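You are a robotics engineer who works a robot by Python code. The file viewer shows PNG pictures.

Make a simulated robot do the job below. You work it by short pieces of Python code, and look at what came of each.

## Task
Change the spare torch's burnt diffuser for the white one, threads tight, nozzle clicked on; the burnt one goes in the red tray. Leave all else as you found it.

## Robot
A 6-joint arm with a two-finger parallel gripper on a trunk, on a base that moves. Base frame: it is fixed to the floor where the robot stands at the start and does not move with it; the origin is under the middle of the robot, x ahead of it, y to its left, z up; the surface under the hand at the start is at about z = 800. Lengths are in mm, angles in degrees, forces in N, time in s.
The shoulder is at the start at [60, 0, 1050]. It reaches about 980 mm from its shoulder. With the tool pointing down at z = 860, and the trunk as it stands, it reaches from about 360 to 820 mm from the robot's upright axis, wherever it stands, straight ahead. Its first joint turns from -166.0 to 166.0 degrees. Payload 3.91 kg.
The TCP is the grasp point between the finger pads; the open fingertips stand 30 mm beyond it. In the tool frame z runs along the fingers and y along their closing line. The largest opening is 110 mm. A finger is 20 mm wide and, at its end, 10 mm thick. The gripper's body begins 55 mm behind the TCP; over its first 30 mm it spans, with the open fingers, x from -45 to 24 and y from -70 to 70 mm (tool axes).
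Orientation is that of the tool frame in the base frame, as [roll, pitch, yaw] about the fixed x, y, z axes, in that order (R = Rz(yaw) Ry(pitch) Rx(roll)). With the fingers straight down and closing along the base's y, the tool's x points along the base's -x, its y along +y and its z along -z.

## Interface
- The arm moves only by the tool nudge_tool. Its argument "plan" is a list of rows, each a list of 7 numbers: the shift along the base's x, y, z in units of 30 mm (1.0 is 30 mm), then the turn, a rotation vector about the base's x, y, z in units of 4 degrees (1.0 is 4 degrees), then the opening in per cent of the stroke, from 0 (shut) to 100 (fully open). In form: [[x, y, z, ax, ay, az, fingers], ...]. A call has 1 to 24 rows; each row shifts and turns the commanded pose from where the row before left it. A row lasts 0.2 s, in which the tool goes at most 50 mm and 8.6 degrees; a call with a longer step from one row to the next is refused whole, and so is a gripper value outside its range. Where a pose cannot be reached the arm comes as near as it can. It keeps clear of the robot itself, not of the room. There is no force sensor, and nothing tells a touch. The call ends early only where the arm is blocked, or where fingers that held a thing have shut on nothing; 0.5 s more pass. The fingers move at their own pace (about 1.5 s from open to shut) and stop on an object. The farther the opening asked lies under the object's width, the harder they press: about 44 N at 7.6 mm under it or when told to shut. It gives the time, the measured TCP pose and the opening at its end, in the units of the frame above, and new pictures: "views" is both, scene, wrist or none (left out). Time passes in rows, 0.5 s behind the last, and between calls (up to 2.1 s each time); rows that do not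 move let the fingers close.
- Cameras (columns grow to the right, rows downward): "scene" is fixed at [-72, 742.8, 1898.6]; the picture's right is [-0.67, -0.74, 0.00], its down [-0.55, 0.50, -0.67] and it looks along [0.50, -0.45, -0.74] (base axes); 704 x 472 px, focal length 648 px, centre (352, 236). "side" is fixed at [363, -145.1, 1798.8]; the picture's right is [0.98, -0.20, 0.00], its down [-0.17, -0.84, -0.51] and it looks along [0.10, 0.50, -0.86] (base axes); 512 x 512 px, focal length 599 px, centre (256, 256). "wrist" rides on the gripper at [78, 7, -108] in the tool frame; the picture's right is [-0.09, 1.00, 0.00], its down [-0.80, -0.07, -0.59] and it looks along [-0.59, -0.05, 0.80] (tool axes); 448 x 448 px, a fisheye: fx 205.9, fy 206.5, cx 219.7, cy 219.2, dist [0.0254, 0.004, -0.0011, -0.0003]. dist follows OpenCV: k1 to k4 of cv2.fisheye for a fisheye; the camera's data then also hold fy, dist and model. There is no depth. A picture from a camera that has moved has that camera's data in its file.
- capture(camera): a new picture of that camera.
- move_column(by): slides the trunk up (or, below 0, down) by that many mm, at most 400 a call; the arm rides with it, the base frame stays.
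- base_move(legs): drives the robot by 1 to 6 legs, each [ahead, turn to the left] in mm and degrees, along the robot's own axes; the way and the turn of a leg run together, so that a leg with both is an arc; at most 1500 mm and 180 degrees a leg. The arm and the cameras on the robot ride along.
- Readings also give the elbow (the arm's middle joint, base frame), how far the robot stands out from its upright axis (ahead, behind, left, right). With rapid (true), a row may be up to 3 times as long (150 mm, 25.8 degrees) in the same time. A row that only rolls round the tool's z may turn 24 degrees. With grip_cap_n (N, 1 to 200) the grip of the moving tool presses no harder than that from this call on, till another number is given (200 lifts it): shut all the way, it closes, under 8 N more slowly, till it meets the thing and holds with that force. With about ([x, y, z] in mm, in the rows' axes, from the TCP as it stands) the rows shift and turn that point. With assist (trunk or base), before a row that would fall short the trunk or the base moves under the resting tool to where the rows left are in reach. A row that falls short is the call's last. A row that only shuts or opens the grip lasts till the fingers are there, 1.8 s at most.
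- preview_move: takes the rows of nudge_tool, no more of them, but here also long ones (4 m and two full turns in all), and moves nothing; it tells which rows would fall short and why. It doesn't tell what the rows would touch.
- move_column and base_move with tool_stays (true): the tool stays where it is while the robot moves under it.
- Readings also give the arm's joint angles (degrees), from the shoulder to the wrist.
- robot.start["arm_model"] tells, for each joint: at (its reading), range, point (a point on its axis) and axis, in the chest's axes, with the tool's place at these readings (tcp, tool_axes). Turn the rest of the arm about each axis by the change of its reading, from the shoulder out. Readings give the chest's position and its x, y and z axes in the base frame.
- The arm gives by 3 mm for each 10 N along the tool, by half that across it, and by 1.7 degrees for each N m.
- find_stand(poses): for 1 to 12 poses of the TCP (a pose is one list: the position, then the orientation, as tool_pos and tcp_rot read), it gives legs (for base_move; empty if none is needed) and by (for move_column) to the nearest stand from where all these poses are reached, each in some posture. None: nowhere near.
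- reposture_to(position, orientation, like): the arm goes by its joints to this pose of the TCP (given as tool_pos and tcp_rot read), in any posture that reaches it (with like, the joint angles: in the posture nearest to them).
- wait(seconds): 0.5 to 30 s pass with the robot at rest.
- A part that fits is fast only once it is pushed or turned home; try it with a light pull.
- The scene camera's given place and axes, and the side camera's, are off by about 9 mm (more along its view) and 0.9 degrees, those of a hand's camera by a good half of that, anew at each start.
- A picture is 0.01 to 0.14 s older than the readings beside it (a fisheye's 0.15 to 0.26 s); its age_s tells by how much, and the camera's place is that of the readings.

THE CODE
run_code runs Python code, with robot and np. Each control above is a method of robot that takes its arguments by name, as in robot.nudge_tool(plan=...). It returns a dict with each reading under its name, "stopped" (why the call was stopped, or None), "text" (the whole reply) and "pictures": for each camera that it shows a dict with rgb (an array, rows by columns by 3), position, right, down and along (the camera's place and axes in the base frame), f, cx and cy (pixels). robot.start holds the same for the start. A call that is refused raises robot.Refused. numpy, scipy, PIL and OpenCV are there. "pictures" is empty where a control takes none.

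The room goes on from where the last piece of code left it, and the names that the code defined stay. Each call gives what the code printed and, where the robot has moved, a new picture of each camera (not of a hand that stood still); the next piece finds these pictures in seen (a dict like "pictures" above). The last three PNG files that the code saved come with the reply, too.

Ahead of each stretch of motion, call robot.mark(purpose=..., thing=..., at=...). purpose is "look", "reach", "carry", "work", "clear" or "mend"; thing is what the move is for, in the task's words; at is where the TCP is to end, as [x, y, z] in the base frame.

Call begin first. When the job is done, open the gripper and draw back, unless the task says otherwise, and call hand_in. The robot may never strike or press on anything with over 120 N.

Request:
begin()

```text
The code runs in /workdir/runs/start0.
clock: 0.0
tool_pos: [487.1, -98.6, 1083.6]
tcp_rot: [-180.0, 0.0, 180.0]
finger_gap: 110.0
joint angles: [13.1, 8.9, 0.0, 110.9, 0.0, 60.3, -13.1]
elbow: [154.8, -24.1, 1439.2]
trunk travel left (down, up): [-475.0, 135.0]
robot x, y, heading: [-1.7, -0.7, -0.1]
stands out: [538.0, 260.0, 263.0, 263.0]
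chest position: [-0.2, -0.0, 1049.3]
chest axes: [[1.0, 0.0, -0.0001], [0.0, 1.0, 0.0], [0.0001, 0.0, 1.0]]
at 0 s; pictures: scene, wrist, side
```

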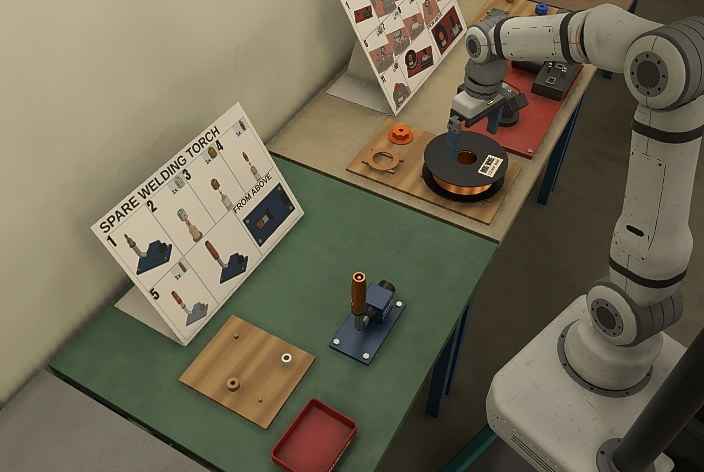

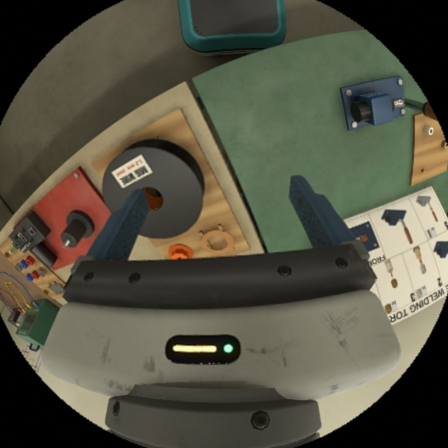

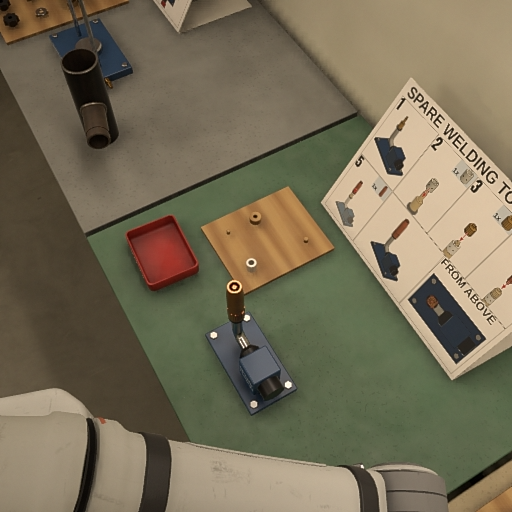

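```python
from PIL import Image
import cv2
st=robot.start
print(st.keys())
print(st['arm_model'])
for k,p in st['pictures'].items():
    print(k,{a:b for a,b in p.items() if a!='rgb'})
def crop(p,box,s,name):
    im=Image.fromarray(np.asarray(p['rgb'] if isinstance(p,dict) else p).astype(np.uint8)).crop(box)
    im=im.resize((int(im.width*s),int(im.height*s)),Image.LANCZOS); im.save(name)
P=st['pictures']
crop(P['scene'],(80,90,320,360),4,'a.png')
crop(P['side'],(310,70,512,390),4,'b.png')
crop(P['scene'],(170,250,430,472),4,'c.png')
```

```text
dict_keys(['stopped', 'text', 'clock', 'tool_pos', 'tcp_rot', 'finger_gap', 'joint angles', 'elbow', 'trunk travel left (down, up)', 'robot x, y, heading', 'stands out', 'chest position', 'chest axes', 'pictures', 'arm_model'])
{'at': [13.09, 8.87, 0.0, 110.85, 0.0, 60.28, -13.09], 'range': [[-164.0, 164.0], [-84.0, 118.0], [0.0, 0.0], [2.0, 147.0], [-164.0, 164.0], [-115.0, 115.0], [-172.0, 172.0]], 'point': [[59.9, 0.0, -159.8], [59.9, 0.0, 0.2], [77.9, -4.2, 118.7], [156.3, -22.5, 389.5], [274.7, -50.0, 363.7], [487.6, -99.5, 239.0], [487.6, -99.5, 169.0]], 'axis': [[0.0001, 0.0, -1.0], [0.2265, 0.974, 0.0], [0.0, 0.0, 0.0], [0.2265, 0.974, 0.0], [0.8459, -0.1967, -0.4957], [0.2265, 0.974, 0.0], [0.0, 0.0, -1.0]], 'slides': [False, False, False, False, False, False, False], 'tcp': [487.6, -99.5, 34.0], 'tool_axes': [[-1.0, 0.0, 0.0], [0.0, 1.0, 0.0], [0.0, 0.0, -1.0]]}
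scene {'position': array([ -72. ,  742.8, 1898.6]), 'right': array([-0.6742, -0.7385,  0.    ]), 'down': array([-0.5479,  0.5002, -0.6706]), 'along': array([ 0.4952, -0.4521, -0.7419]), 'f': 648.4, 'cx': 352.0, 'cy': 236.0, 'age_s': 0.119}
wrist {'position': array([ 410.7,  -93.8, 1191.2]), 'right': array([ 8.86e-02,  9.96e-01, -8.00e-04]), 'down': array([ 0.8016, -0.0708,  0.5936]), 'along': array([ 0.5912, -0.0531, -0.8048]), 'f': 205.9, 'cx': 219.7, 'cy': 219.2, 'fy': 206.5, 'dist': array([ 0.0254,  0.004 , -0.0011, -0.0003]), 'model': 'fisheye', 'age_s': 0.155}
side {'position': array([ 363. , -145.1, 1798.8]), 'right': array([ 0.9805, -0.1964,  0.    ]), 'down': array([-0.1686, -0.842 , -0.5125]), 'along': array([ 0.1006,  0.5025, -0.8587]), 'f': 599.2, 'cx': 256.0, 'cy': 256.0, 'age_s': 0.122}
at 0 s; pictures: a.png, b.png, c.png
```

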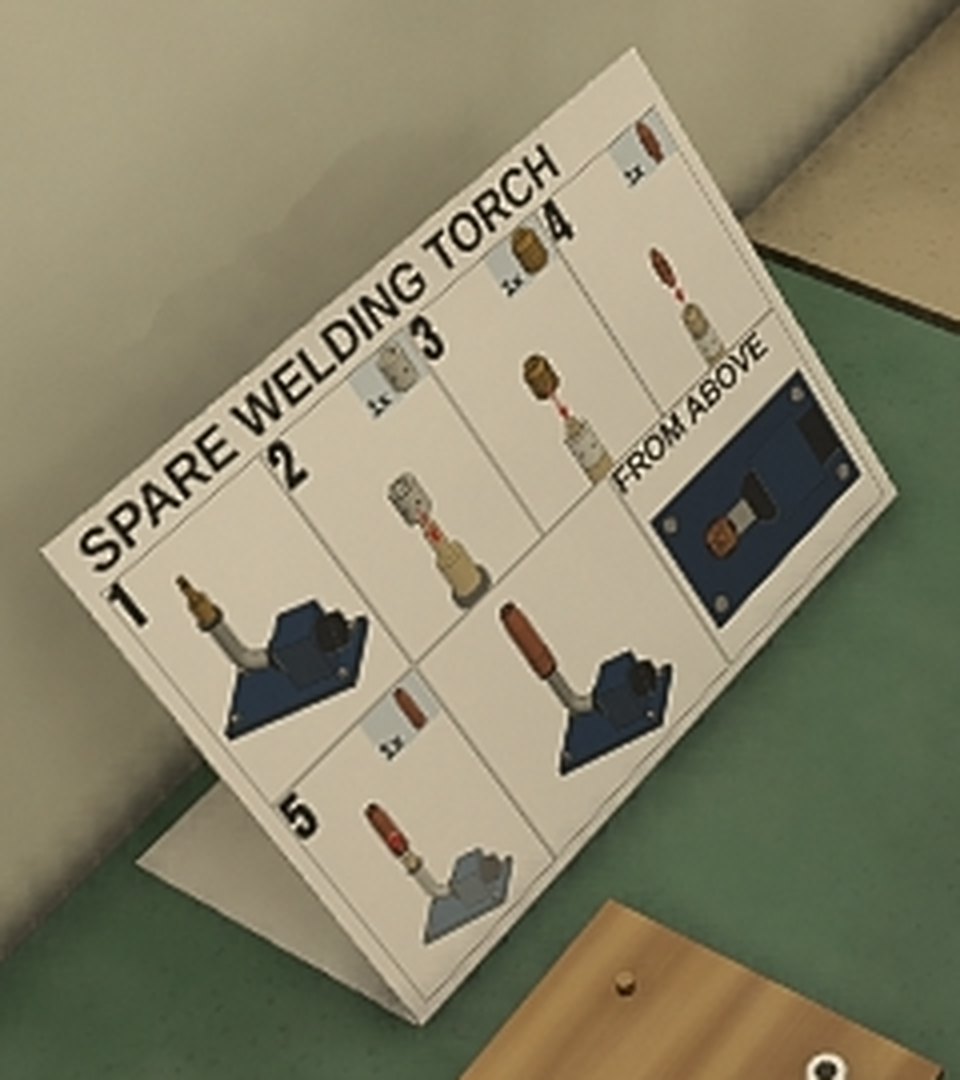

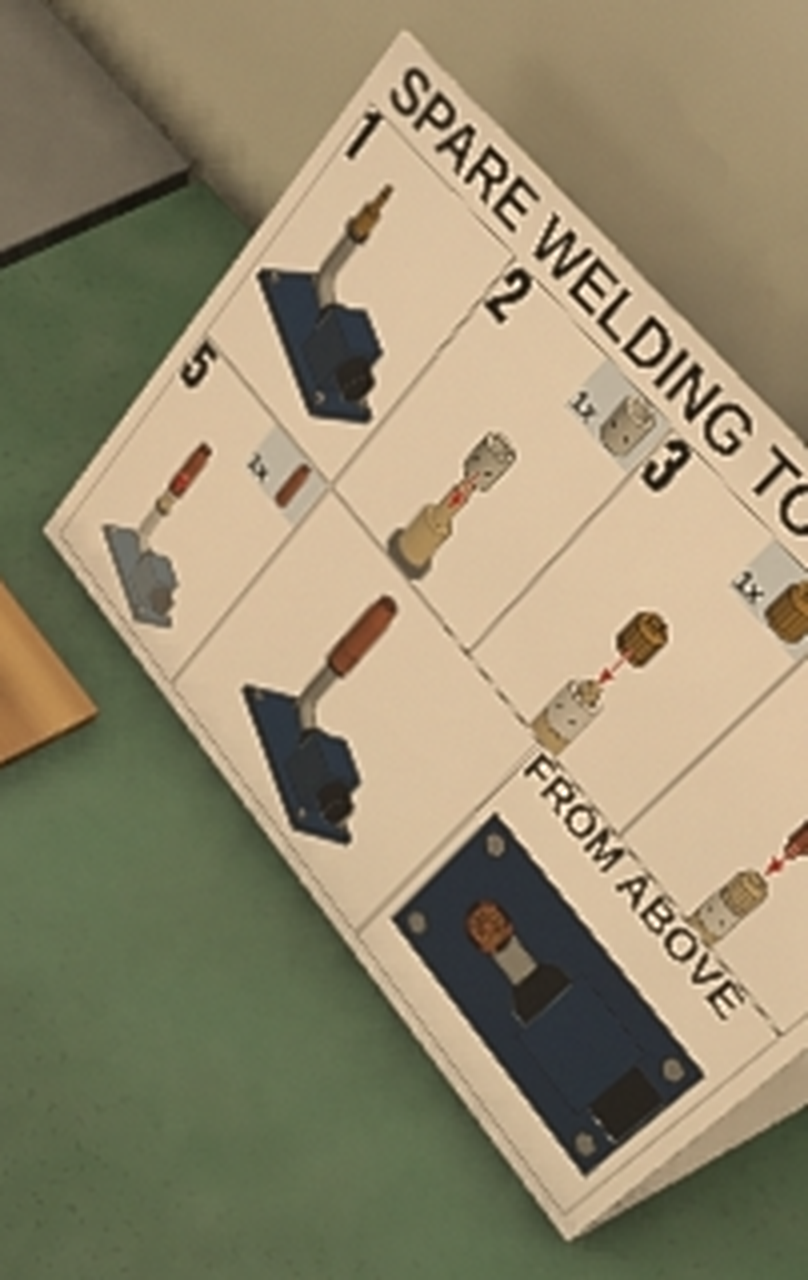

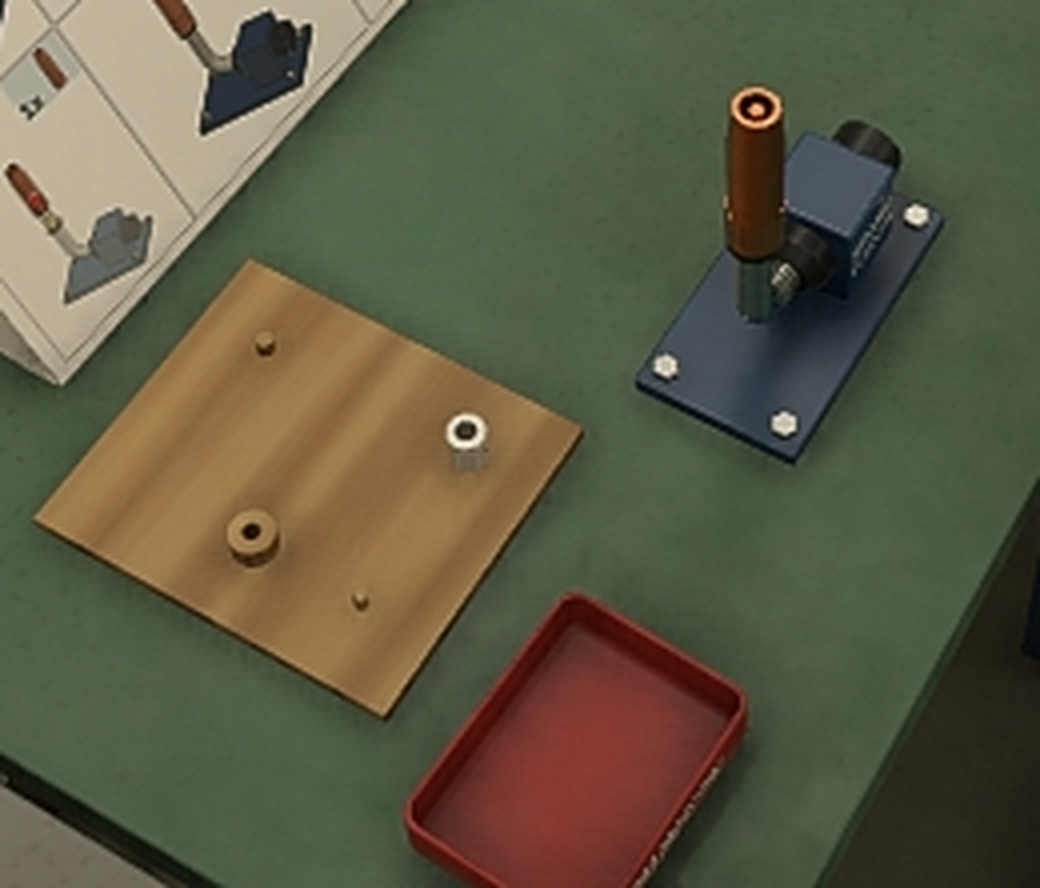

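```python
def avg(cam,n=8):
    ims=[]
    for i in range(n):
        r=robot.capture(camera=cam); p=r['pictures'][cam]; ims.append(np.asarray(p['rgb']).astype(float))
    q=dict(p); q['rgb']=np.mean(ims,0); return q
S0=avg('scene'); D0=avg('side'); W0=avg('wrist',4)
print(robot.capture(camera='side')['text'])
crop(D0,(110,170,350,430),5,'a.png')
crop(S0,(315,260,415,375),10,'b.png')
crop(W0,(328,60,448,200),8,'c.png')
```

```text
taken
at 0 s; pictures: a.png, b.png, c.png
```

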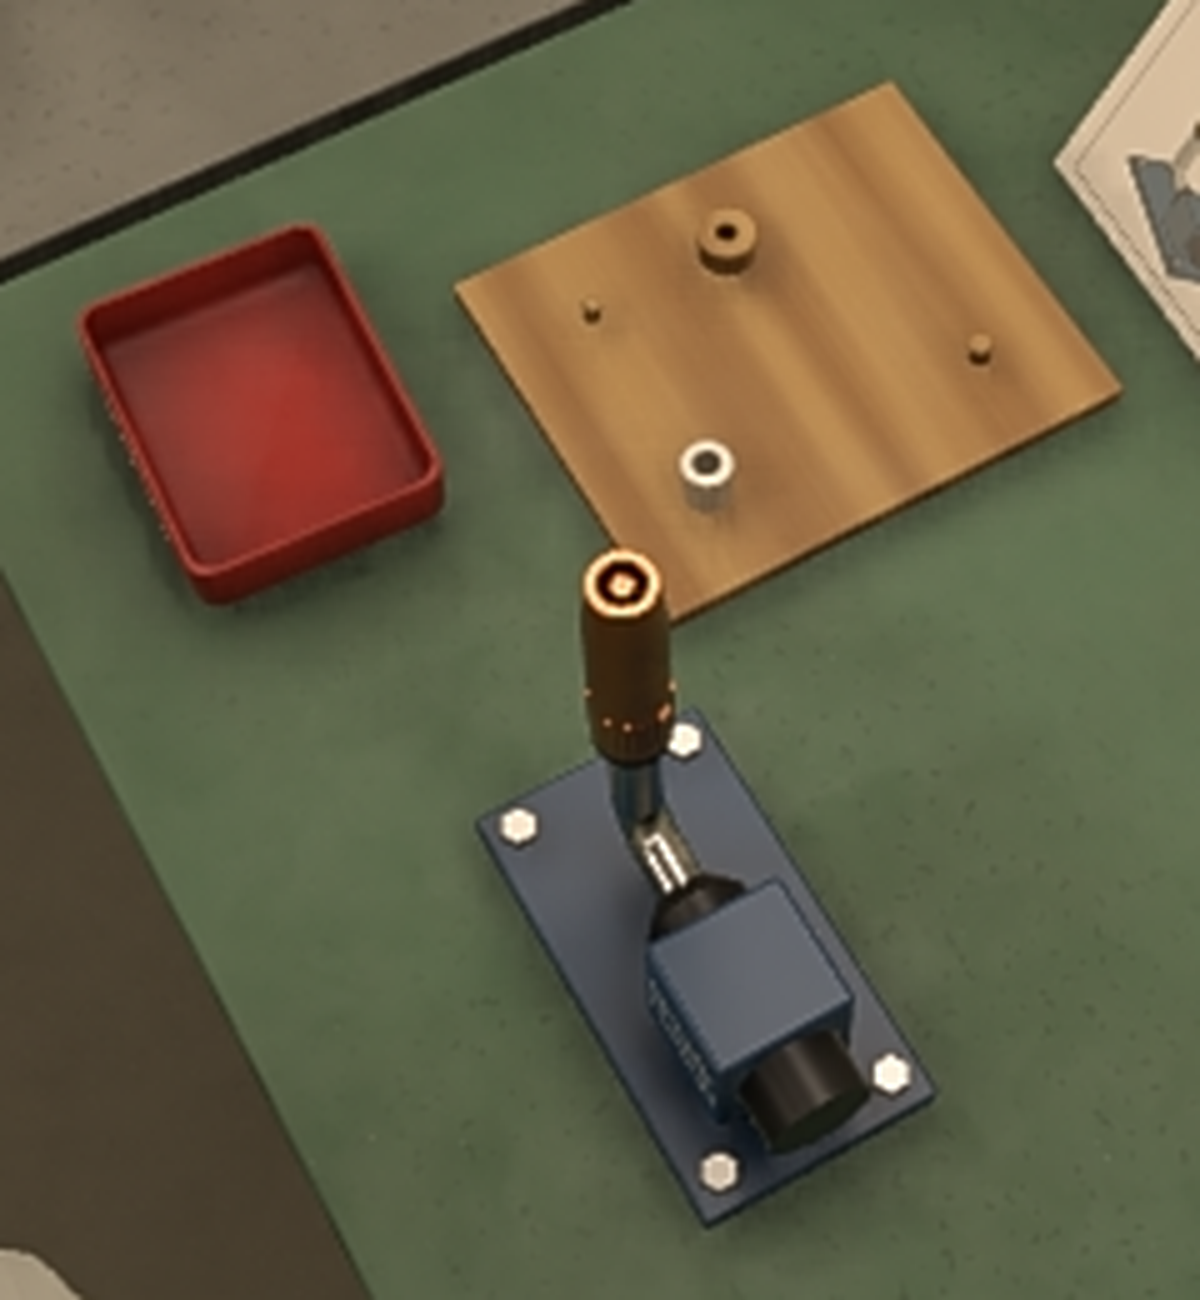

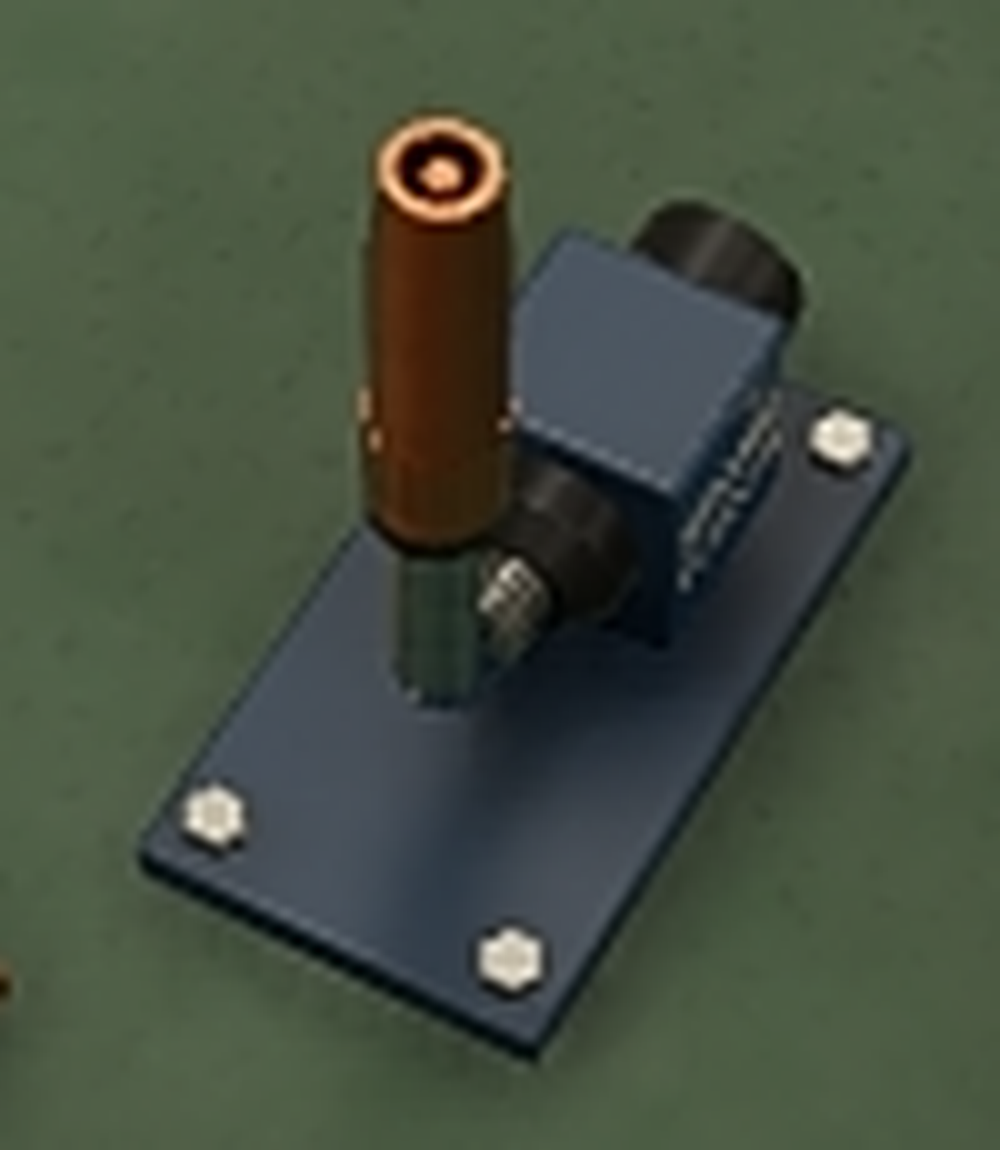

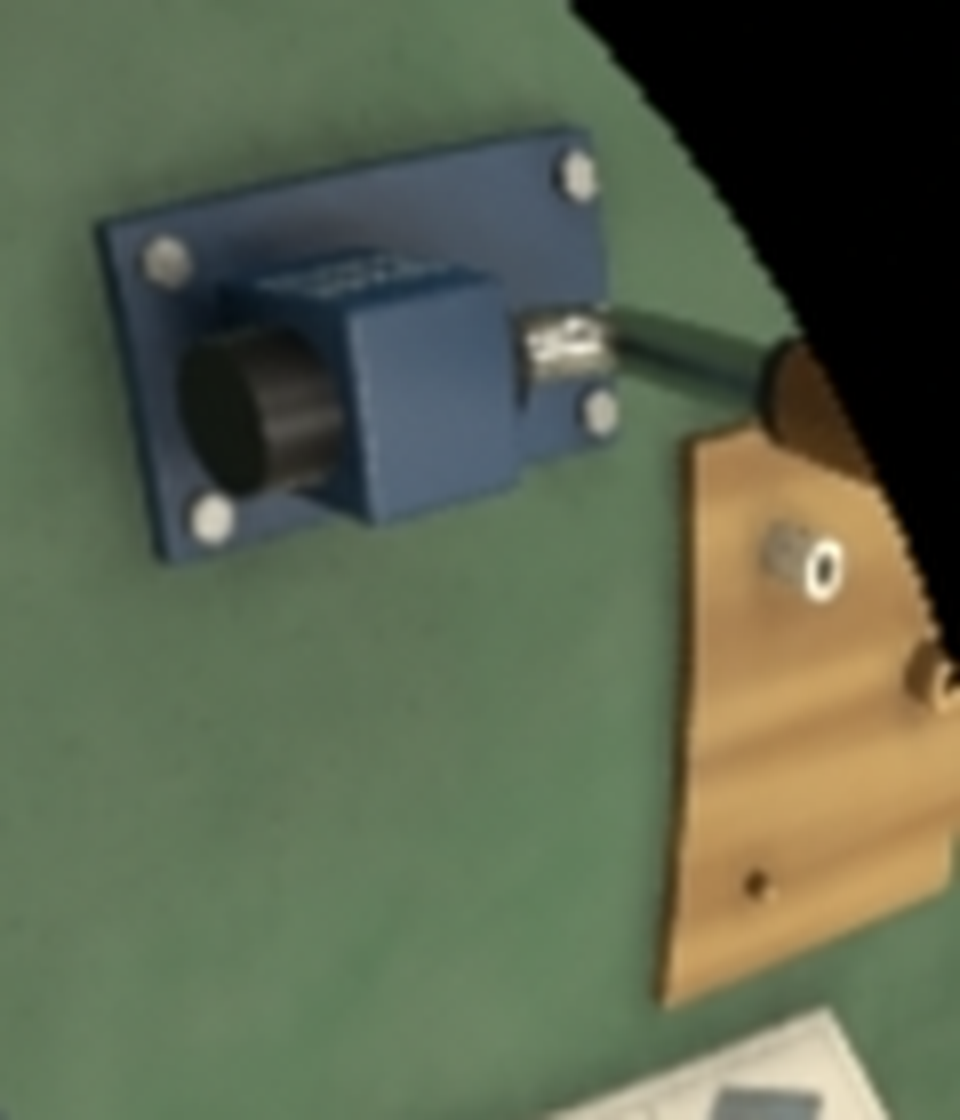

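```python
from scipy.spatial.transform import Rotation as Rot
from scipy.optimize import least_squares
np.set_printoptions(precision=2,suppress=True,linewidth=150)
def Rc(p):
    M=np.array([p['right'],p['down'],p['along']],float).T
    u,s,vt=np.linalg.svd(M); return u@vt
def proj(p,X):
    X=np.atleast_2d(np.asarray(X,float)); c=(X-p['position'])@Rc(p)
    if p.get('model')=='fisheye':
        r=np.hypot(c[:,0],c[:,1]); th=np.arctan2(r,c[:,2]); k=p['dist']
        td=th*(1+k[0]*th**2+k[1]*th**4+k[2]*th**6+k[3]*th**8)
        o=np.c_[p['cx']+p['f']*td*c[:,0]/r,p['cy']+p['fy']*td*c[:,1]/r]
    else: o=np.c_[p['cx']+p['f']*c[:,0]/c[:,2],p['cy']+p['f']*c[:,1]/c[:,2]]
    return o
def ray(p,uv):
    if p.get('model')=='fisheye':
        x=(uv[0]-p['cx'])/p['f']; y=(uv[1]-p['cy'])/p['fy']; td=np.hypot(x,y); th=td; k=p['dist']
        for i in range(20): th=td/(1+k[0]*th**2+k[1]*th**4+k[2]*th**6+k[3]*th**8)
        c=np.array([np.sin(th)*x/td,np.sin(th)*y/td,np.cos(th)])
    else: c=np.array([(uv[0]-p['cx'])/p['f'],(uv[1]-p['cy'])/p['f'],1])
    d=Rc(p)@c; return np.array(p['position'],float),d/np.linalg.norm(d)
def tri(obs):
    A=np.zeros((3,3));b=np.zeros(3);rs=[ray(p,uv) for p,uv in obs]
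    for o,d in rs:
        M=np.eye(3)-np.outer(d,d);A+=M;b+=M@o
    X=np.linalg.solve(A,b)
    return X,np.array([np.linalg.norm(np.cross(X-o,d)) for o,d in rs])
def onz(p,uv,z):
    o,d=ray(p,uv); return o+d*(z-o[2])/d[2]
sd=lambda x,y:(110+x/5,170+y/5)
s4=lambda x,y:(170+x/4,250+y/4)
s10=lambda x,y:(315+x/10,260+y/10)
w8=lambda x,y:(328+x/8,60+y/8)
F={'noz':dict(S=s10(441,169),D=sd(622,582)),
'b1':dict(S=s10(214,813),D=sd(684,738),W=w8(600,411)),
'b2':dict(S=s10(511,958),D=sd(518,825),W=w8(578,176)),
'b3':dict(S=s10(841,437),D=sd(719,1170),W=w8(167,260)),
'b4':dict(D=sd(890,1073),W=w8(212,519)),
'white':dict(S=s4(466,431),D=sd(707,463),W=w8(823,569)),
'sock':dict(S=s4(252,531),D=sd(726,232)),
'pegB':dict(S=s4(265,340),D=sd(980,343),W=w8(766,888)),
'pegS':dict(S=s4(360,597),D=sd(591,305)),
'c1':dict(S=s4(251,259),D=sd(1122,389),W=w8(668,1008)),
'c2':dict(S=s4(584,429),W=w8(695,440)),
'c3':dict(S=s4(385,716),D=sd(455,289)),
'c4':dict(S=s4(34,519),D=sd(890,81),W=w8(945,885)),
't1':dict(S=s4(572,594),D=sd(440,470)),
't2':dict(S=s4(746,700),D=sd(200,580)),
't3':dict(S=s4(407,820),D=sd(315,228)),
}
C={'S':S0,'D':D0,'W':W0}
for k,v in F.items():
    print(k,*tri([(C[c],uv) for c,uv in v.items()]), '| SD',tri([(C[c],v[c]) for c in 'SD'])[0] if 'S' in v and 'D' in v else '')
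```

```text
noz [ 420.47  265.67 1030.21] [9.25 9.25] | SD [ 420.47  265.67 1030.21]
b1 [440.89 298.39 831.18] [15.86  5.6  11.72] | SD [443.49 300.64 840.68]
b2 [379.06 277.13 831.95] [15.71  6.71 10.5 ] | SD [381.56 279.85 840.27]
b3 [422.85 144.54 833.28] [15.26  5.57 10.26] | SD [425.97 147.48 838.94]
b4 [480.37 172.26 811.95] [1.63 1.63] | SD 
white [468.93 398.43 845.86] [15.82  5.65 12.01] | SD [470.89 399.57 857.01]
sock [498.01 501.83 852.  ] [9.22 9.22] | SD [498.01 501.83 852.  ]
pegB [581.04 436.49 832.4 ] [15.85  4.59 13.81] | SD [582.15 436.58 846.04]
pegS [442.24 483.59 845.05] [9.58 9.58] | SD [442.24 483.59 845.05]
c1 [630.39 411.55 824.93] [15.24  3.45 13.09] | SD [631.7  411.4  836.95]
c2 [446.37 347.5  823.7 ] [13.77 13.77] | SD 
c3 [393.29 507.28 836.12] [10.22 10.22] | SD [393.29 507.28 836.12]
c4 [577.37 570.6  824.81] [15.99  5.15 13.79] | SD [578.02 569.48 839.22]
t1 [375.12 416.07 856.13] [9.56 9.56] | SD [375.12 416.07 856.13]
t2 [286.18 390.79 852.67] [11.68 11.68] | SD [286.18 390.79 852.67]
t3 [343.57 532.67 854.19] [9.15 9.15] | SD [343.57 532.67 854.19]
at 0 s; pictures: none, as the robot has not moved
```

```python
print({k:v for k,v in st.items() if k not in('pictures','arm_model')})
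def adj(p,d):
    q=dict(p); R=Rot.from_rotvec(np.radians(d[3:6])).as_matrix()@Rc(p)
    q['position']=np.array(p['position'])+d[:3]; q['right'],q['down'],q['along']=R.T; return q
names=list(F)
X0=np.array([tri([(C[c],uv) for c,uv in F[k].items()])[0] for k in names])
def res(x):
    cams={c:adj(C[c],x[6*i:6*i+6]) for i,c in enumerate('SDW')}
    X=x[18:].reshape(-1,3); r=[]
    for k,Xk in zip(names,X):
        for c,uv in F[k].items(): r+=list((proj(cams[c],Xk)[0]-uv)/(0.4 if k[0] not in 't' else 2))
    r+=list(x[:18]/np.array([6,6,6,.55,.55,.55]*2+[3,3,3,.35,.35,.35]))
    d=dict(zip(names,X))
    for a,b in [('b1','b2'),('b1','b3'),('b1','b4'),('c1','c2'),('c1','c3'),('c1','c4')]: r.append((d[a][2]-d[b][2])/0.3)
    return np.array(r)
sol=least_squares(res,np.r_[np.zeros(18),X0.ravel()],loss='soft_l1')
print(sol.x[:18].reshape(3,6),sol.cost)
for k,Xk in zip(names,sol.x[18:].reshape(-1,3)): print(k,Xk)
print(robot.find_stand(poses=[[418,262,1130,180,0,216],[418,262,960,180,0,216],[578,435,850,180,0,216],[495,500,850,180,0,216],[350,470,850,180,0,216]])['text'])
```

```text
{'stopped': None, 'text': 'clock: 0.0\ntool_pos: [487.1, -98.6, 1083.6]\ntcp_rot: [-180.0, 0.0, 180.0]\nfinger_gap: 110.0\njoint angles: [13.1, 8.9, 0.0, 110.9, 0.0, 60.3, -13.1]\nelbow: [154.8, -24.1, 1439.2]\ntrunk travel left (down, up): [-475.0, 135.0]\nrobot x, y, heading: [-1.7, -0.7, -0.1]\nstands out: [538.0, 260.0, 263.0, 263.0]\nchest position: [-0.2, -0.0, 1049.3]\nchest axes: [[1.0, 0.0, -0.0001], [0.0, 1.0, 0.0], [0.0001, 0.0, 1.0]]', 'clock': 0.0, 'tool_pos': [487.1, -98.6, 1083.6], 'tcp_rot': [-180.0, 0.0, 180.0], 'finger_gap': 110.0, 'joint angles': [13.1, 8.9, 0.0, 110.9, 0.0, 60.3, -13.1], 'elbow': [154.8, -24.1, 1439.2], 'trunk travel left (down, up)': [-475.0, 135.0], 'robot x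, y, heading': [-1.7, -0.7, -0.1], 'stands out': [538.0, 260.0, 263.0, 263.0], 'chest position': [-0.2, -0.0, 1049.3], 'chest axes': [[1.0, 0.0, -0.0001], [0.0, 1.0, 0.0], [0.0001, 0.0, 1.0]]}
[[-11.98  -0.64   2.2    0.1    0.7    0.05]
 [  5.28   3.28 -14.51  -0.02   0.38  -0.21]
 [  0.35  -0.57   0.91   0.13  -0.08  -0.31]] 7.708758225096978
noz [ 413.94  263.59 1014.7 ]
b1 [435.43 299.61 821.95]
b2 [373.09 279.02 821.96]
b3 [416.93 145.86 821.95]
b4 [479.13 166.4  821.95]
white [463.98 399.25 837.07]
sock [492.   502.6  830.22]
pegB [576.4  436.3  823.98]
pegS [435.46 484.33 823.76]
c1 [625.88 411.03 815.66]
c2 [437.78 349.86 815.68]
c3 [385.86 508.52 815.61]
c4 [573.25 571.05 815.66]
t1 [367.34 416.23 836.39]
t2 [277.36 391.08 833.72]
t3 [335.96 534.32 832.81]
legs: [[75.0, 0.0]]
by: 0.0
at 0 s; pictures: scene, wrist, side
```

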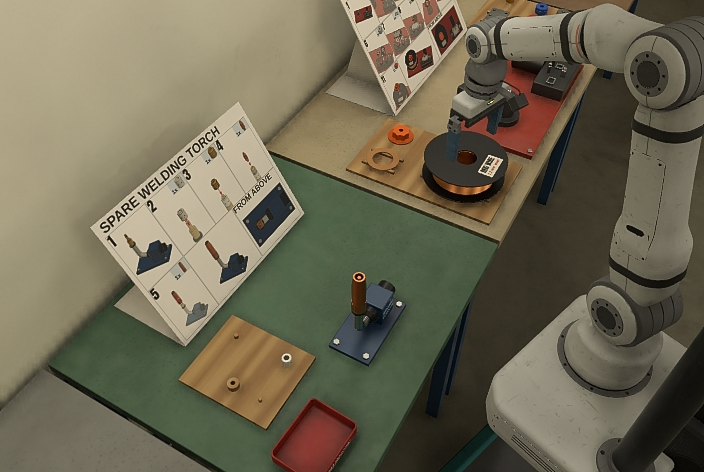

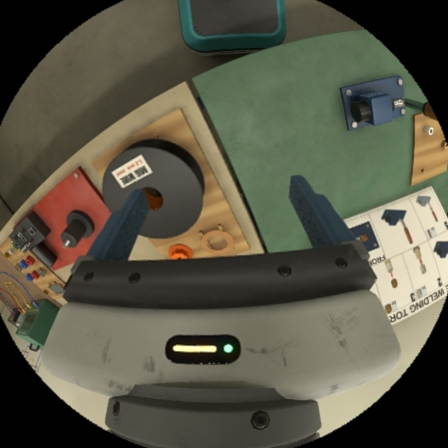

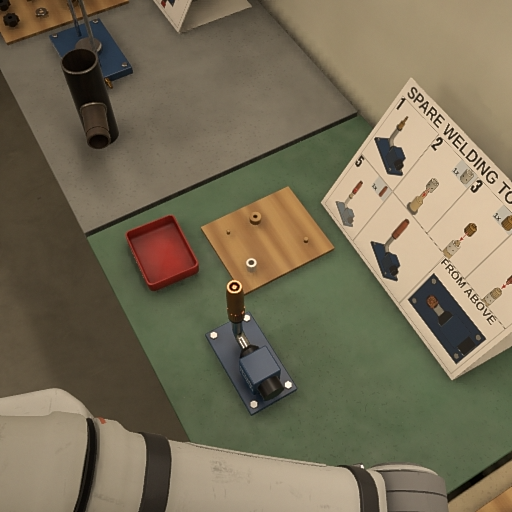

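```python
def prev(pts,p0,psi0=0):
    rows=[];p=np.array(p0,float);a=psi0
    for q in pts:
        rows.append(list((np.array(q[:3])-p)/30)+[0,0,(q[3]-a)/4,100]);p=np.array(q[:3],float);a=q[3]
    return robot.preview_move(plan=rows)['text']
p0=st['tool_pos']
for pts in ([[414,264,1090,36]],[[414,264,1090,36],[414,264,1110,36]],[[414,264,1090,36],[414,264,960,36]],[[414,264,1090,36],[576,436,1050,36],[576,436,860,36]],[[414,264,1090,36],[492,503,1000,36],[492,503,845,36],[435,484,840,36],[350,470,850,36]]):
    print(pts[-1],prev(pts,p0))
for q in [[414,264,1100],[414,264,960],[576,436,860],[492,503,850],[350,470,850]]:
    print(q,robot.find_stand(poses=[q+[180,0,216]])['text'])
```

```text
[414, 264, 1090, 36] every row is in reach
[414, 264, 1110, 36] every row is in reach
[414, 264, 960, 36] every row is in reach
[576, 436, 860, 36] every row is in reach
[350, 470, 850, 36] every row is in reach
[414, 264, 1100] legs: []
by: 0.0
[414, 264, 960] legs: []
by: 0.0
[576, 436, 860] legs: [[75.0, 0.0]]
by: 0.0
[492, 503, 850] legs: [[0.0, -90.0], [-75.0, 0.0], [0.0, 90.0]]
by: 0.0
[350, 470, 850] legs: []
by: 0.0
at 0 s; pictures: scene, wrist, side
```

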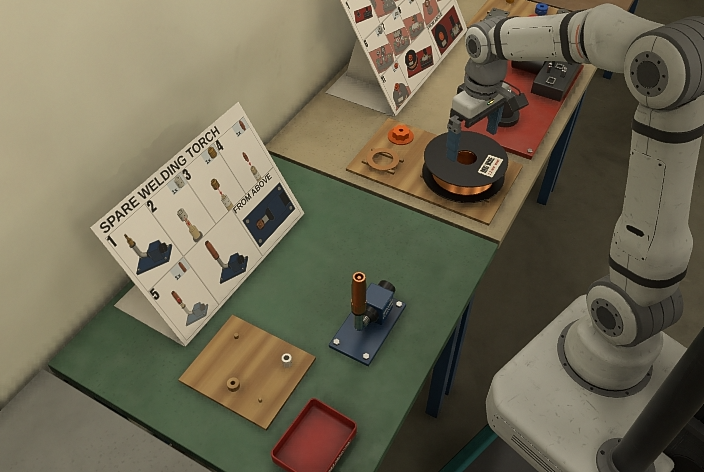

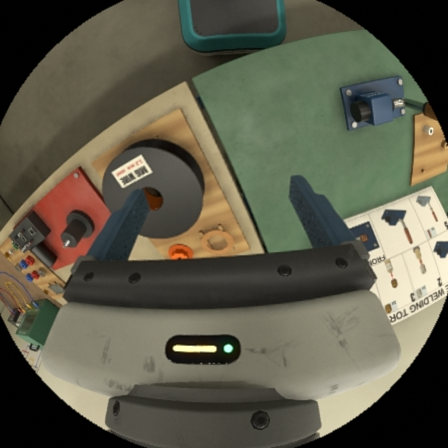

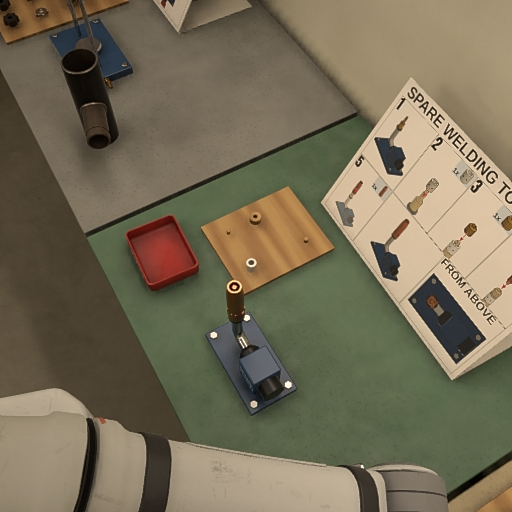

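```python
cmd=np.array([487.4,-99.3,1083.5,0.0]); grip=100.0
LOG=[]
def show(r):
    print('cmd',cmd,'| pos',r['tool_pos'],'d',np.array(r['tool_pos'])-cmd[:3],'rot',r['tcp_rot'],'gap',r['finger_gap'],'j',r['joint angles'],'chest',r['chest position'],'stop',r['stopped'],'t',r['clock'])
def send(poses,grips,**kw):
    global cmd,grip,last
    r=None
    for i in range(0,len(poses),24):
        rows=[];p=cmd.copy()
        for q,g in zip(poses[i:i+24],grips[i:i+24]):
            d=np.array(q)-p; rows.append([float(d[0]/30),float(d[1]/30),float(d[2]/30),0,0,float(d[3]/4),float(g)]); p=np.array(q,float)
        r=robot.nudge_tool(plan=rows,**kw); cmd=p; grip=g; last=r
        LOG.append((cmd.copy(),{k:v for k,v in r.items() if k!='pictures'}))
        show(r)
        if r['stopped']: print(r['text']); break
    return r
def ease(n):
    t=np.arange(1,n+1)/n; return 0.5*t+0.5*(0.5-0.5*np.cos(np.pi*t))
def go(x=None,y=None,z=None,psi=None,g=None,v=30,w=6,n=None,**kw):
    q=np.array([cmd[i] if a is None else a for i,a in enumerate((x,y,z,psi))],float); d=q-cmd
    if n is None: n=int(max(1,np.ceil(np.linalg.norm(d[:3])/v),np.ceil(abs(d[3])/w)))
    g=grip if g is None else g
    return send([cmd+d*s for s in ease(n)],[g]*n,**kw)
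V={}
def snap(name,cams=('wrist',),n=6):
    for c in cams:
        p=avg(c,n); p['cmd']=cmd.copy(); p['read']=LOG[-1][1] if LOG else st; V[name+'_'+c]=p
    return V[name+'_'+cams[0]]
W0['cmd']=cmd.copy();W0['read']=st
robot.mark(purpose='reach',thing='nozzle',at=[414,264,985])
go(436,160,1080,26,g=55)
W1=snap('w1')
print(W1['position'],W1['right'],W1['along'])
crop(W1,(0,0,448,448),2.5,'a.png')
```

```text
cmd [ 436.  160. 1080.   26.] | pos [437.8, 157.9, 1079.3] d [ 1.8 -2.1 -0.7] rot [-179.5, -0.1, -154.3] gap 60.3 j [-23.0, 5.2, 0.0, 116.0, -0.4, 59.0, -2.6] chest [-0.3, -0.1, 1049.3] stop None t 2.3
[ 365.4  132.  1187.6] [-0.35  0.93 -0.01] [ 0.56  0.21 -0.81]
at 2 s; pictures: scene, wrist, side, a.png
```

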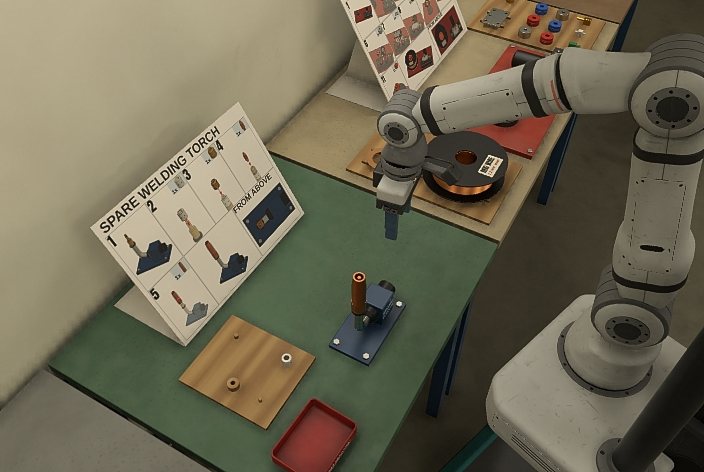

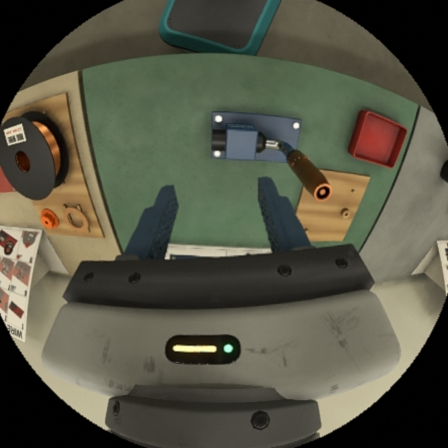

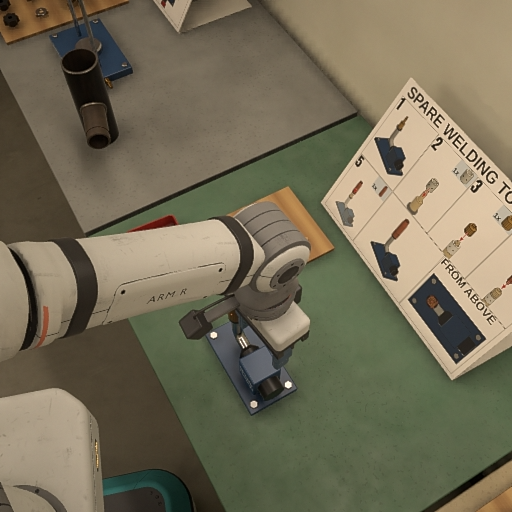

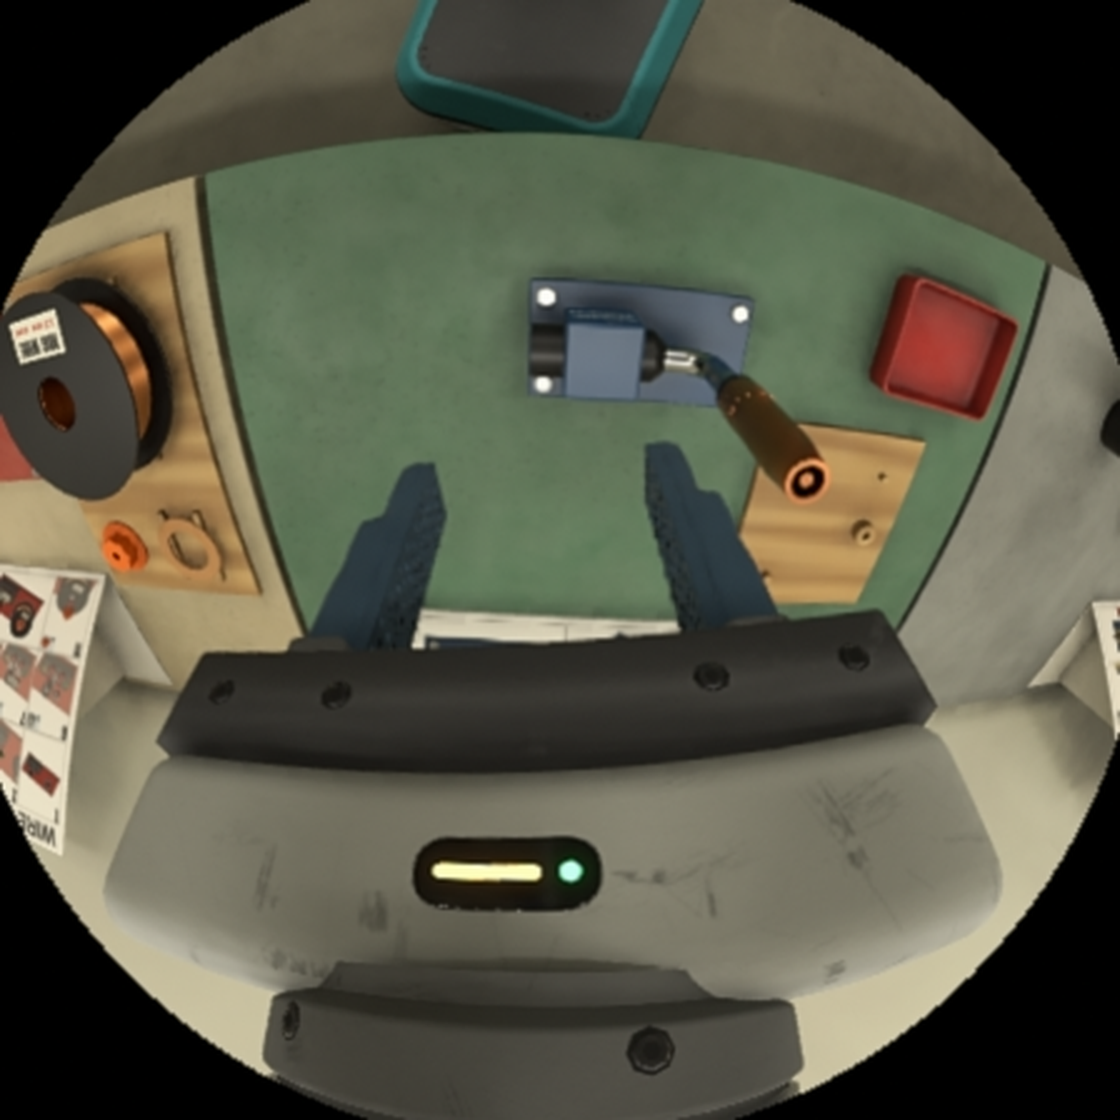

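```python
AM=st['arm_model']
def fk(r):
    p=np.array(AM['tcp'],float);R=np.array(AM['tool_axes'],float).T
    for i in range(6,-1,-1):
        ax=np.array(AM['axis'][i]); 
        if not ax.any(): continue
        Q=Rot.from_rotvec(ax/np.linalg.norm(ax)*np.radians(r['joint angles'][i]-AM['at'][i])).as_matrix()
        o=np.array(AM['point'][i]); p=o+Q@(p-o); R=Q@R
    A=np.array(r['chest axes']).T
    return A@p+r['chest position'],A@R
def Rt(r): return Rot.from_euler('xyz',r['tcp_rot'],degrees=True).as_matrix()
def diag(p):
    r=p['read'];pf,Rf=fk(r)
    print('cmd',p['cmd'],'read',r['tool_pos'],'fk',pf,Rot.from_matrix(Rf).as_euler('xyz',degrees=True),r['tcp_rot'])
    print('   cam in tool(read)',Rt(r).T@(p['position']-r['tool_pos']),'(fk)',Rf.T@(p['position']-pf),Rot.from_matrix(Rt(r).T@Rc(p)).as_euler('xyz',degrees=True),Rot.from_matrix(Rf.T@Rc(p)).as_euler('xyz',degrees=True))
diag(W0);diag(W1);print(last['text'])
print(seen['wrist']['position'], W0['position'],P['wrist']['position'])
print(robot.capture(camera='wrist').keys())
crop(W1,(200,100,420,250),6,'a.png')
```

```text
cmd [ 487.4  -99.3 1083.5    0. ] read [487.1, -98.6, 1083.6] fk [ 487.03  -99.49 1082.72] [ 179.98   -0.1  -180.  ] [-180.0, 0.0, 180.0]
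   cam in tool(read) [  76.4    4.8 -107.6] (fk) [  76.53    5.73 -108.34] [-36.41  -0.04  95.08] [-36.52  -0.06  95.08]
cmd [ 436.  160. 1080.   26.] read [437.8, 157.9, 1079.3] fk [ 436.84  158.66 1080.12] [-179.67   -0.21 -154.19] [-179.5, -0.1, -154.3]
   cam in tool(read) [  76.66    7.11 -108.23] (fk) [  76.32    6.48 -107.23] [-36.36   0.18  94.92] [-36.49   0.02  95.02]
clock: 2.3
tool_pos: [437.8, 157.9, 1079.3]
tcp_rot: [-179.5, -0.1, -154.3]
finger_gap: 60.3
joint angles: [-23.0, 5.2, 0.0, 116.0, -0.4, 59.0, -2.6]
elbow: [125.0, 30.1, 1444.9]
joints allow a turn about the tool's z of: [170.0, -170.0]
trunk travel left (down, up): [-475.0, 135.0]
robot x, y, heading: [-1.7, -0.7, -0.1]
stands out: [492.0, 260.0, 263.0, 263.0]
chest position: [-0.3, -0.1, 1049.3]
chest axes: [[1.0, 0.0, 0.0], [0.0, 1.0, 0.0001], [0.0, -0.0001, 1.0]]
[ 365.4  132.  1187.6] [ 410.7  -93.8 1191.2] [ 410.7  -93.8 1191.2]
dict_keys(['stopped', 'text', 'taken', 'pictures'])
at 2 s; pictures: a.png
```

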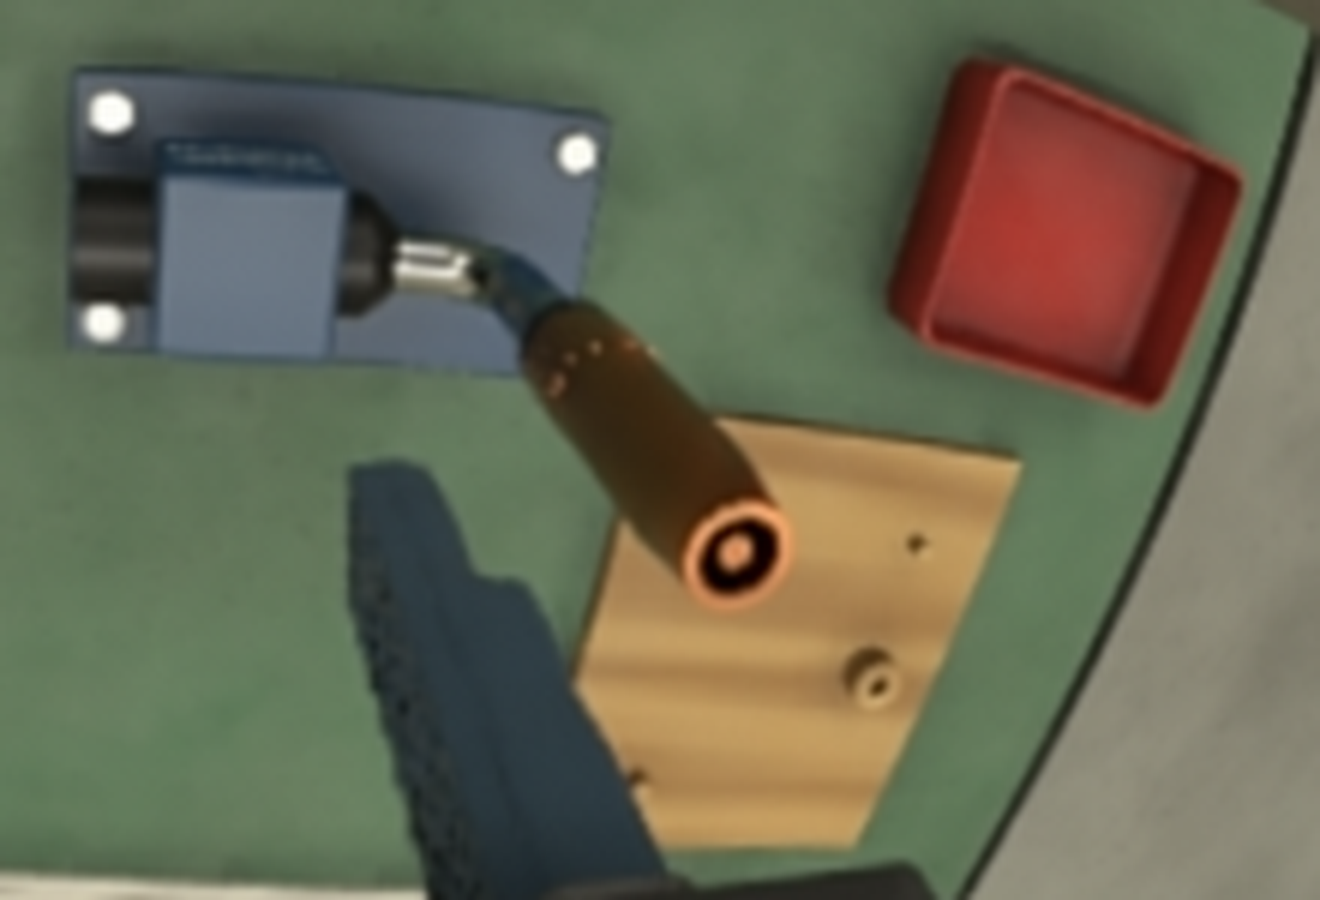

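```python
def Rx(a):return Rot.from_euler('x',a,degrees=True).as_matrix()
def Ry(a):return Rot.from_euler('y',a,degrees=True).as_matrix()
def Rz(a):return Rot.from_euler('z',a,degrees=True).as_matrix()
def fk2(q,r):
    R=Rz(-q[0])@Ry(q[1]); e=np.array([60,0,0.])+R@[38,0,400]
    R=R@Ry(q[3]); w=e+R@[-38,0,370]
    R=R@Rz(q[4])@Ry(q[5])@Rz(q[6]); p=w+R@[0,0,205]
    A=np.array(r['chest axes']).T; u,s,vt=np.linalg.svd(A);A=u@vt
    return A@p+r['chest position'],A@R,A@e+r['chest position']
p_,R_,e_=fk2(AM['at'],st);print(p_,R_,e_)
RCT=R_.T@Rc(W0); PCT=np.array([78,7,-108.])
def est(r,pic=None):
    q0=np.array(r['joint angles'],float)
    def f(q):
        p,R,e=fk2(q,r)
        o=[(q-q0)/0.03,(p-r['tool_pos'])/0.8,np.degrees(Rot.from_matrix(R@Rt(r).T).as_rotvec())/0.15]
        if pic is not None:
            o+=[np.degrees(Rot.from_matrix(R@RCT@Rc(pic).T).as_rotvec())/0.01,(p+R@PCT-pic['position'])/1.0]
        return np.concatenate(o)
    s=least_squares(f,q0); p,R,e=fk2(s.x,r); return p,R,s.x-q0
def setpose(p):
    p['tp'],p['tR'],dq=est(p['read'],p)
    print('pose',p['tp'],'err',p['tp']-p['cmd'][:3],'tilt(z axis xy, deg)',np.degrees(p['tR'][:2,2]),'psi',round(np.degrees(np.arctan2(-p['tR'][1,0],-p['tR'][0,0])),2),'dq',dq)
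setpose(W0);setpose(W1)
def wc(p,e,dp=np.zeros(3)):
    q=dict(p);R=p['tR']@Rot.from_rotvec(np.radians(e[3:6])).as_matrix()@RCT
    q['position']=p['tp']+dp+p['tR']@(PCT+e[:3]);q['right'],q['down'],q['along']=R.T;return q
WV={'W':W0,'W1':W1}
w6=lambda x,y:(200+x/6,100+y/6)
for k,uv in dict(b3=(111,112),b2=(576,153),b4=(103,323),noz=(738,554),c3=(1022,461),c4=(857,846),sock=(878,686),pegS=(923,546)).items():F[k]['W1']=w6(*uv)
for k in ('t1','t2','t3'):F.pop(k)
TF=[] # tool-fixed observations
XP={}
def BA(extra=None):
    global EW,ES,ED,XP,DP
    names=[k for k in F if len(F[k])>1]; wn=list(WV)
    def cams(x):
        c={'S':adj(S0,x[:6]),'D':adj(D0,x[6:12])}
        for i,n in enumerate(wn): c[n]=wc(WV[n],x[12:18],x[18+3*i:21+3*i])
        return c
    n0=18+3*len(wn); c0=cams(np.zeros(n0))
    X0=np.array([XP[k] if k in XP else tri([(c0[c],uv) for c,uv in F[k].items()])[0] for k in names])
    idx={c:[i for i,k in enumerate(names) if c in F[k]] for c in c0}
    obs={c:np.array([F[names[i]][c] for i in idx[c]]) for c in c0}
    def res(x,pr=False):
        cs=cams(x);X=x[n0:].reshape(-1,3);r=[]
        for c in cs:
            if not idx[c]:continue
            e=proj(cs[c],X[idx[c]])-obs[c]; r+=list(e.ravel()/0.3)
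            if pr: print(c,'rms %.2f'%np.sqrt((e**2).mean()),[(names[i],ee) for i,ee in zip(idx[c],e) if np.abs(ee).max()>0.6])
        r+=list(x[:18]/np.array([7,7,9,.55,.55,.55]*2+[3,3,3,.4,.4,.4])); r+=list(x[18:n0]/0.25)
        d=dict(zip(names,X))
        for a,b in [('b1','b2'),('b1','b3'),('b1','b4'),('c1','c2'),('c1','c3'),('c1','c4')]: r.append((d[a][2]-d[b][2])/0.2)
        if extra: r+=list(extra(d,x[12:18]))
        return np.array(r)
    s=least_squares(res,np.r_[np.zeros(n0),X0.ravel()],loss='soft_l1',x_scale='jac')
    res(s.x,True); sdv=np.sqrt(np.diag(np.linalg.pinv(s.jac.T@s.jac)))
    ES,ED,EW=s.x[:18].reshape(3,6);DP=dict(zip(wn,s.x[18:n0].reshape(-1,3)));print('ES',ES,'\nED',ED,'\nEW',EW,sdv[12:18])
    XP=dict(zip(names,s.x[n0:].reshape(-1,3)))
    for k,e in zip(names,sdv[n0:].reshape(-1,3)):print(k,XP[k],e)
BA()
```

```text
[ 487.78  -99.51 1083.18] [[-1.  0. -0.]
 [-0.  1.  0.]
 [ 0. -0. -1.]] [ 156.48  -22.47 1438.64]
pose [ 487.69  -99.56 1083.11] err [ 0.29 -0.26 -0.39] tilt(z axis xy, deg) [-0.01  0.  ] psi 0.0 dq [-0.   -0.03  0.   -0.03  0.   -0.03  0.  ]
pose [ 437.27  159.25 1080.3 ] err [ 1.27 -0.75  0.3 ] tilt(z axis xy, deg) [-0.   -0.32] psi 25.86 dq [-0.03 -0.01  0.   -0.02  0.05 -0.03 -0.05]
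S rms 0.06 []
D rms 0.14 []
W rms 0.15 []
W1 rms 0.19 []
ES [-12.44   0.97   4.58   0.27   0.65  -0.01] 
ED [  5.33   3.39 -17.49   0.17   0.39  -0.38] 
EW [ 0.48  0.8  -0.43 -0.12 -0.21  0.62] [2.55 2.36 2.95 0.16 0.19 0.29]
noz [ 415.14  265.91 1013.51] [3.04 2.94 3.25]
b1 [436.68 302.7  820.69] [3.49 3.28 3.94]
b2 [374.21 282.23 820.71] [3.13 2.97 3.94]
b3 [417.66 148.91 820.69] [3.04 2.73 3.94]
b4 [480.01 169.2  820.7 ] [3.4  3.03 3.94]
white [465.61 402.4  835.79] [3.88 3.71 3.96]
sock [494.17 505.91 828.39] [4.33 4.25 4.02]
pegB [578.39 439.38 822.66] [4.56 4.27 4.12]
pegS [437.28 487.68 821.81] [4.02 4.01 4.05]
c1 [627.83 413.89 814.49] [4.77 4.36 4.06]
c2 [439.16 353.08 814.5 ] [3.65 3.48 4.06]
c3 [387.6  512.33 814.47] [3.93 3.98 4.06]
c4 [575.58 574.57 814.49] [4.99 4.87 4.07]
at 2 s; pictures: none, as the robot has not moved
```

```python
go(415,266,1066,36,g=42,v=22)
W2=snap('w2',('wrist','scene'));setpose(W2)
crop(W2,(130,70,350,260),6,'a.png')
crop(V['w2_scene'],(300,170,420,330),7,'b.png')
```

```text
cmd [ 415.  266. 1066.   36.] | pos [414.8, 265.4, 1065.8] d [-0.2 -0.6 -0.2] rot [-179.7, 0.2, -144.0] gap 46.6 j [-37.0, 10.4, 0.0, 111.7, -0.3, 57.7, 1.2] chest [-0.2, -0.1, 1049.3] stop None t 3.8
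pose [ 414.98  266.66 1066.8 ] err [-0.02  0.66  0.8 ] tilt(z axis xy, deg) [0.33 0.04] psi 35.92 dq [ 0.01 -0.03 -0.   -0.02  0.09 -0.04 -0.01]
at 4 s; pictures: scene, wrist, side, a.png, b.png
```

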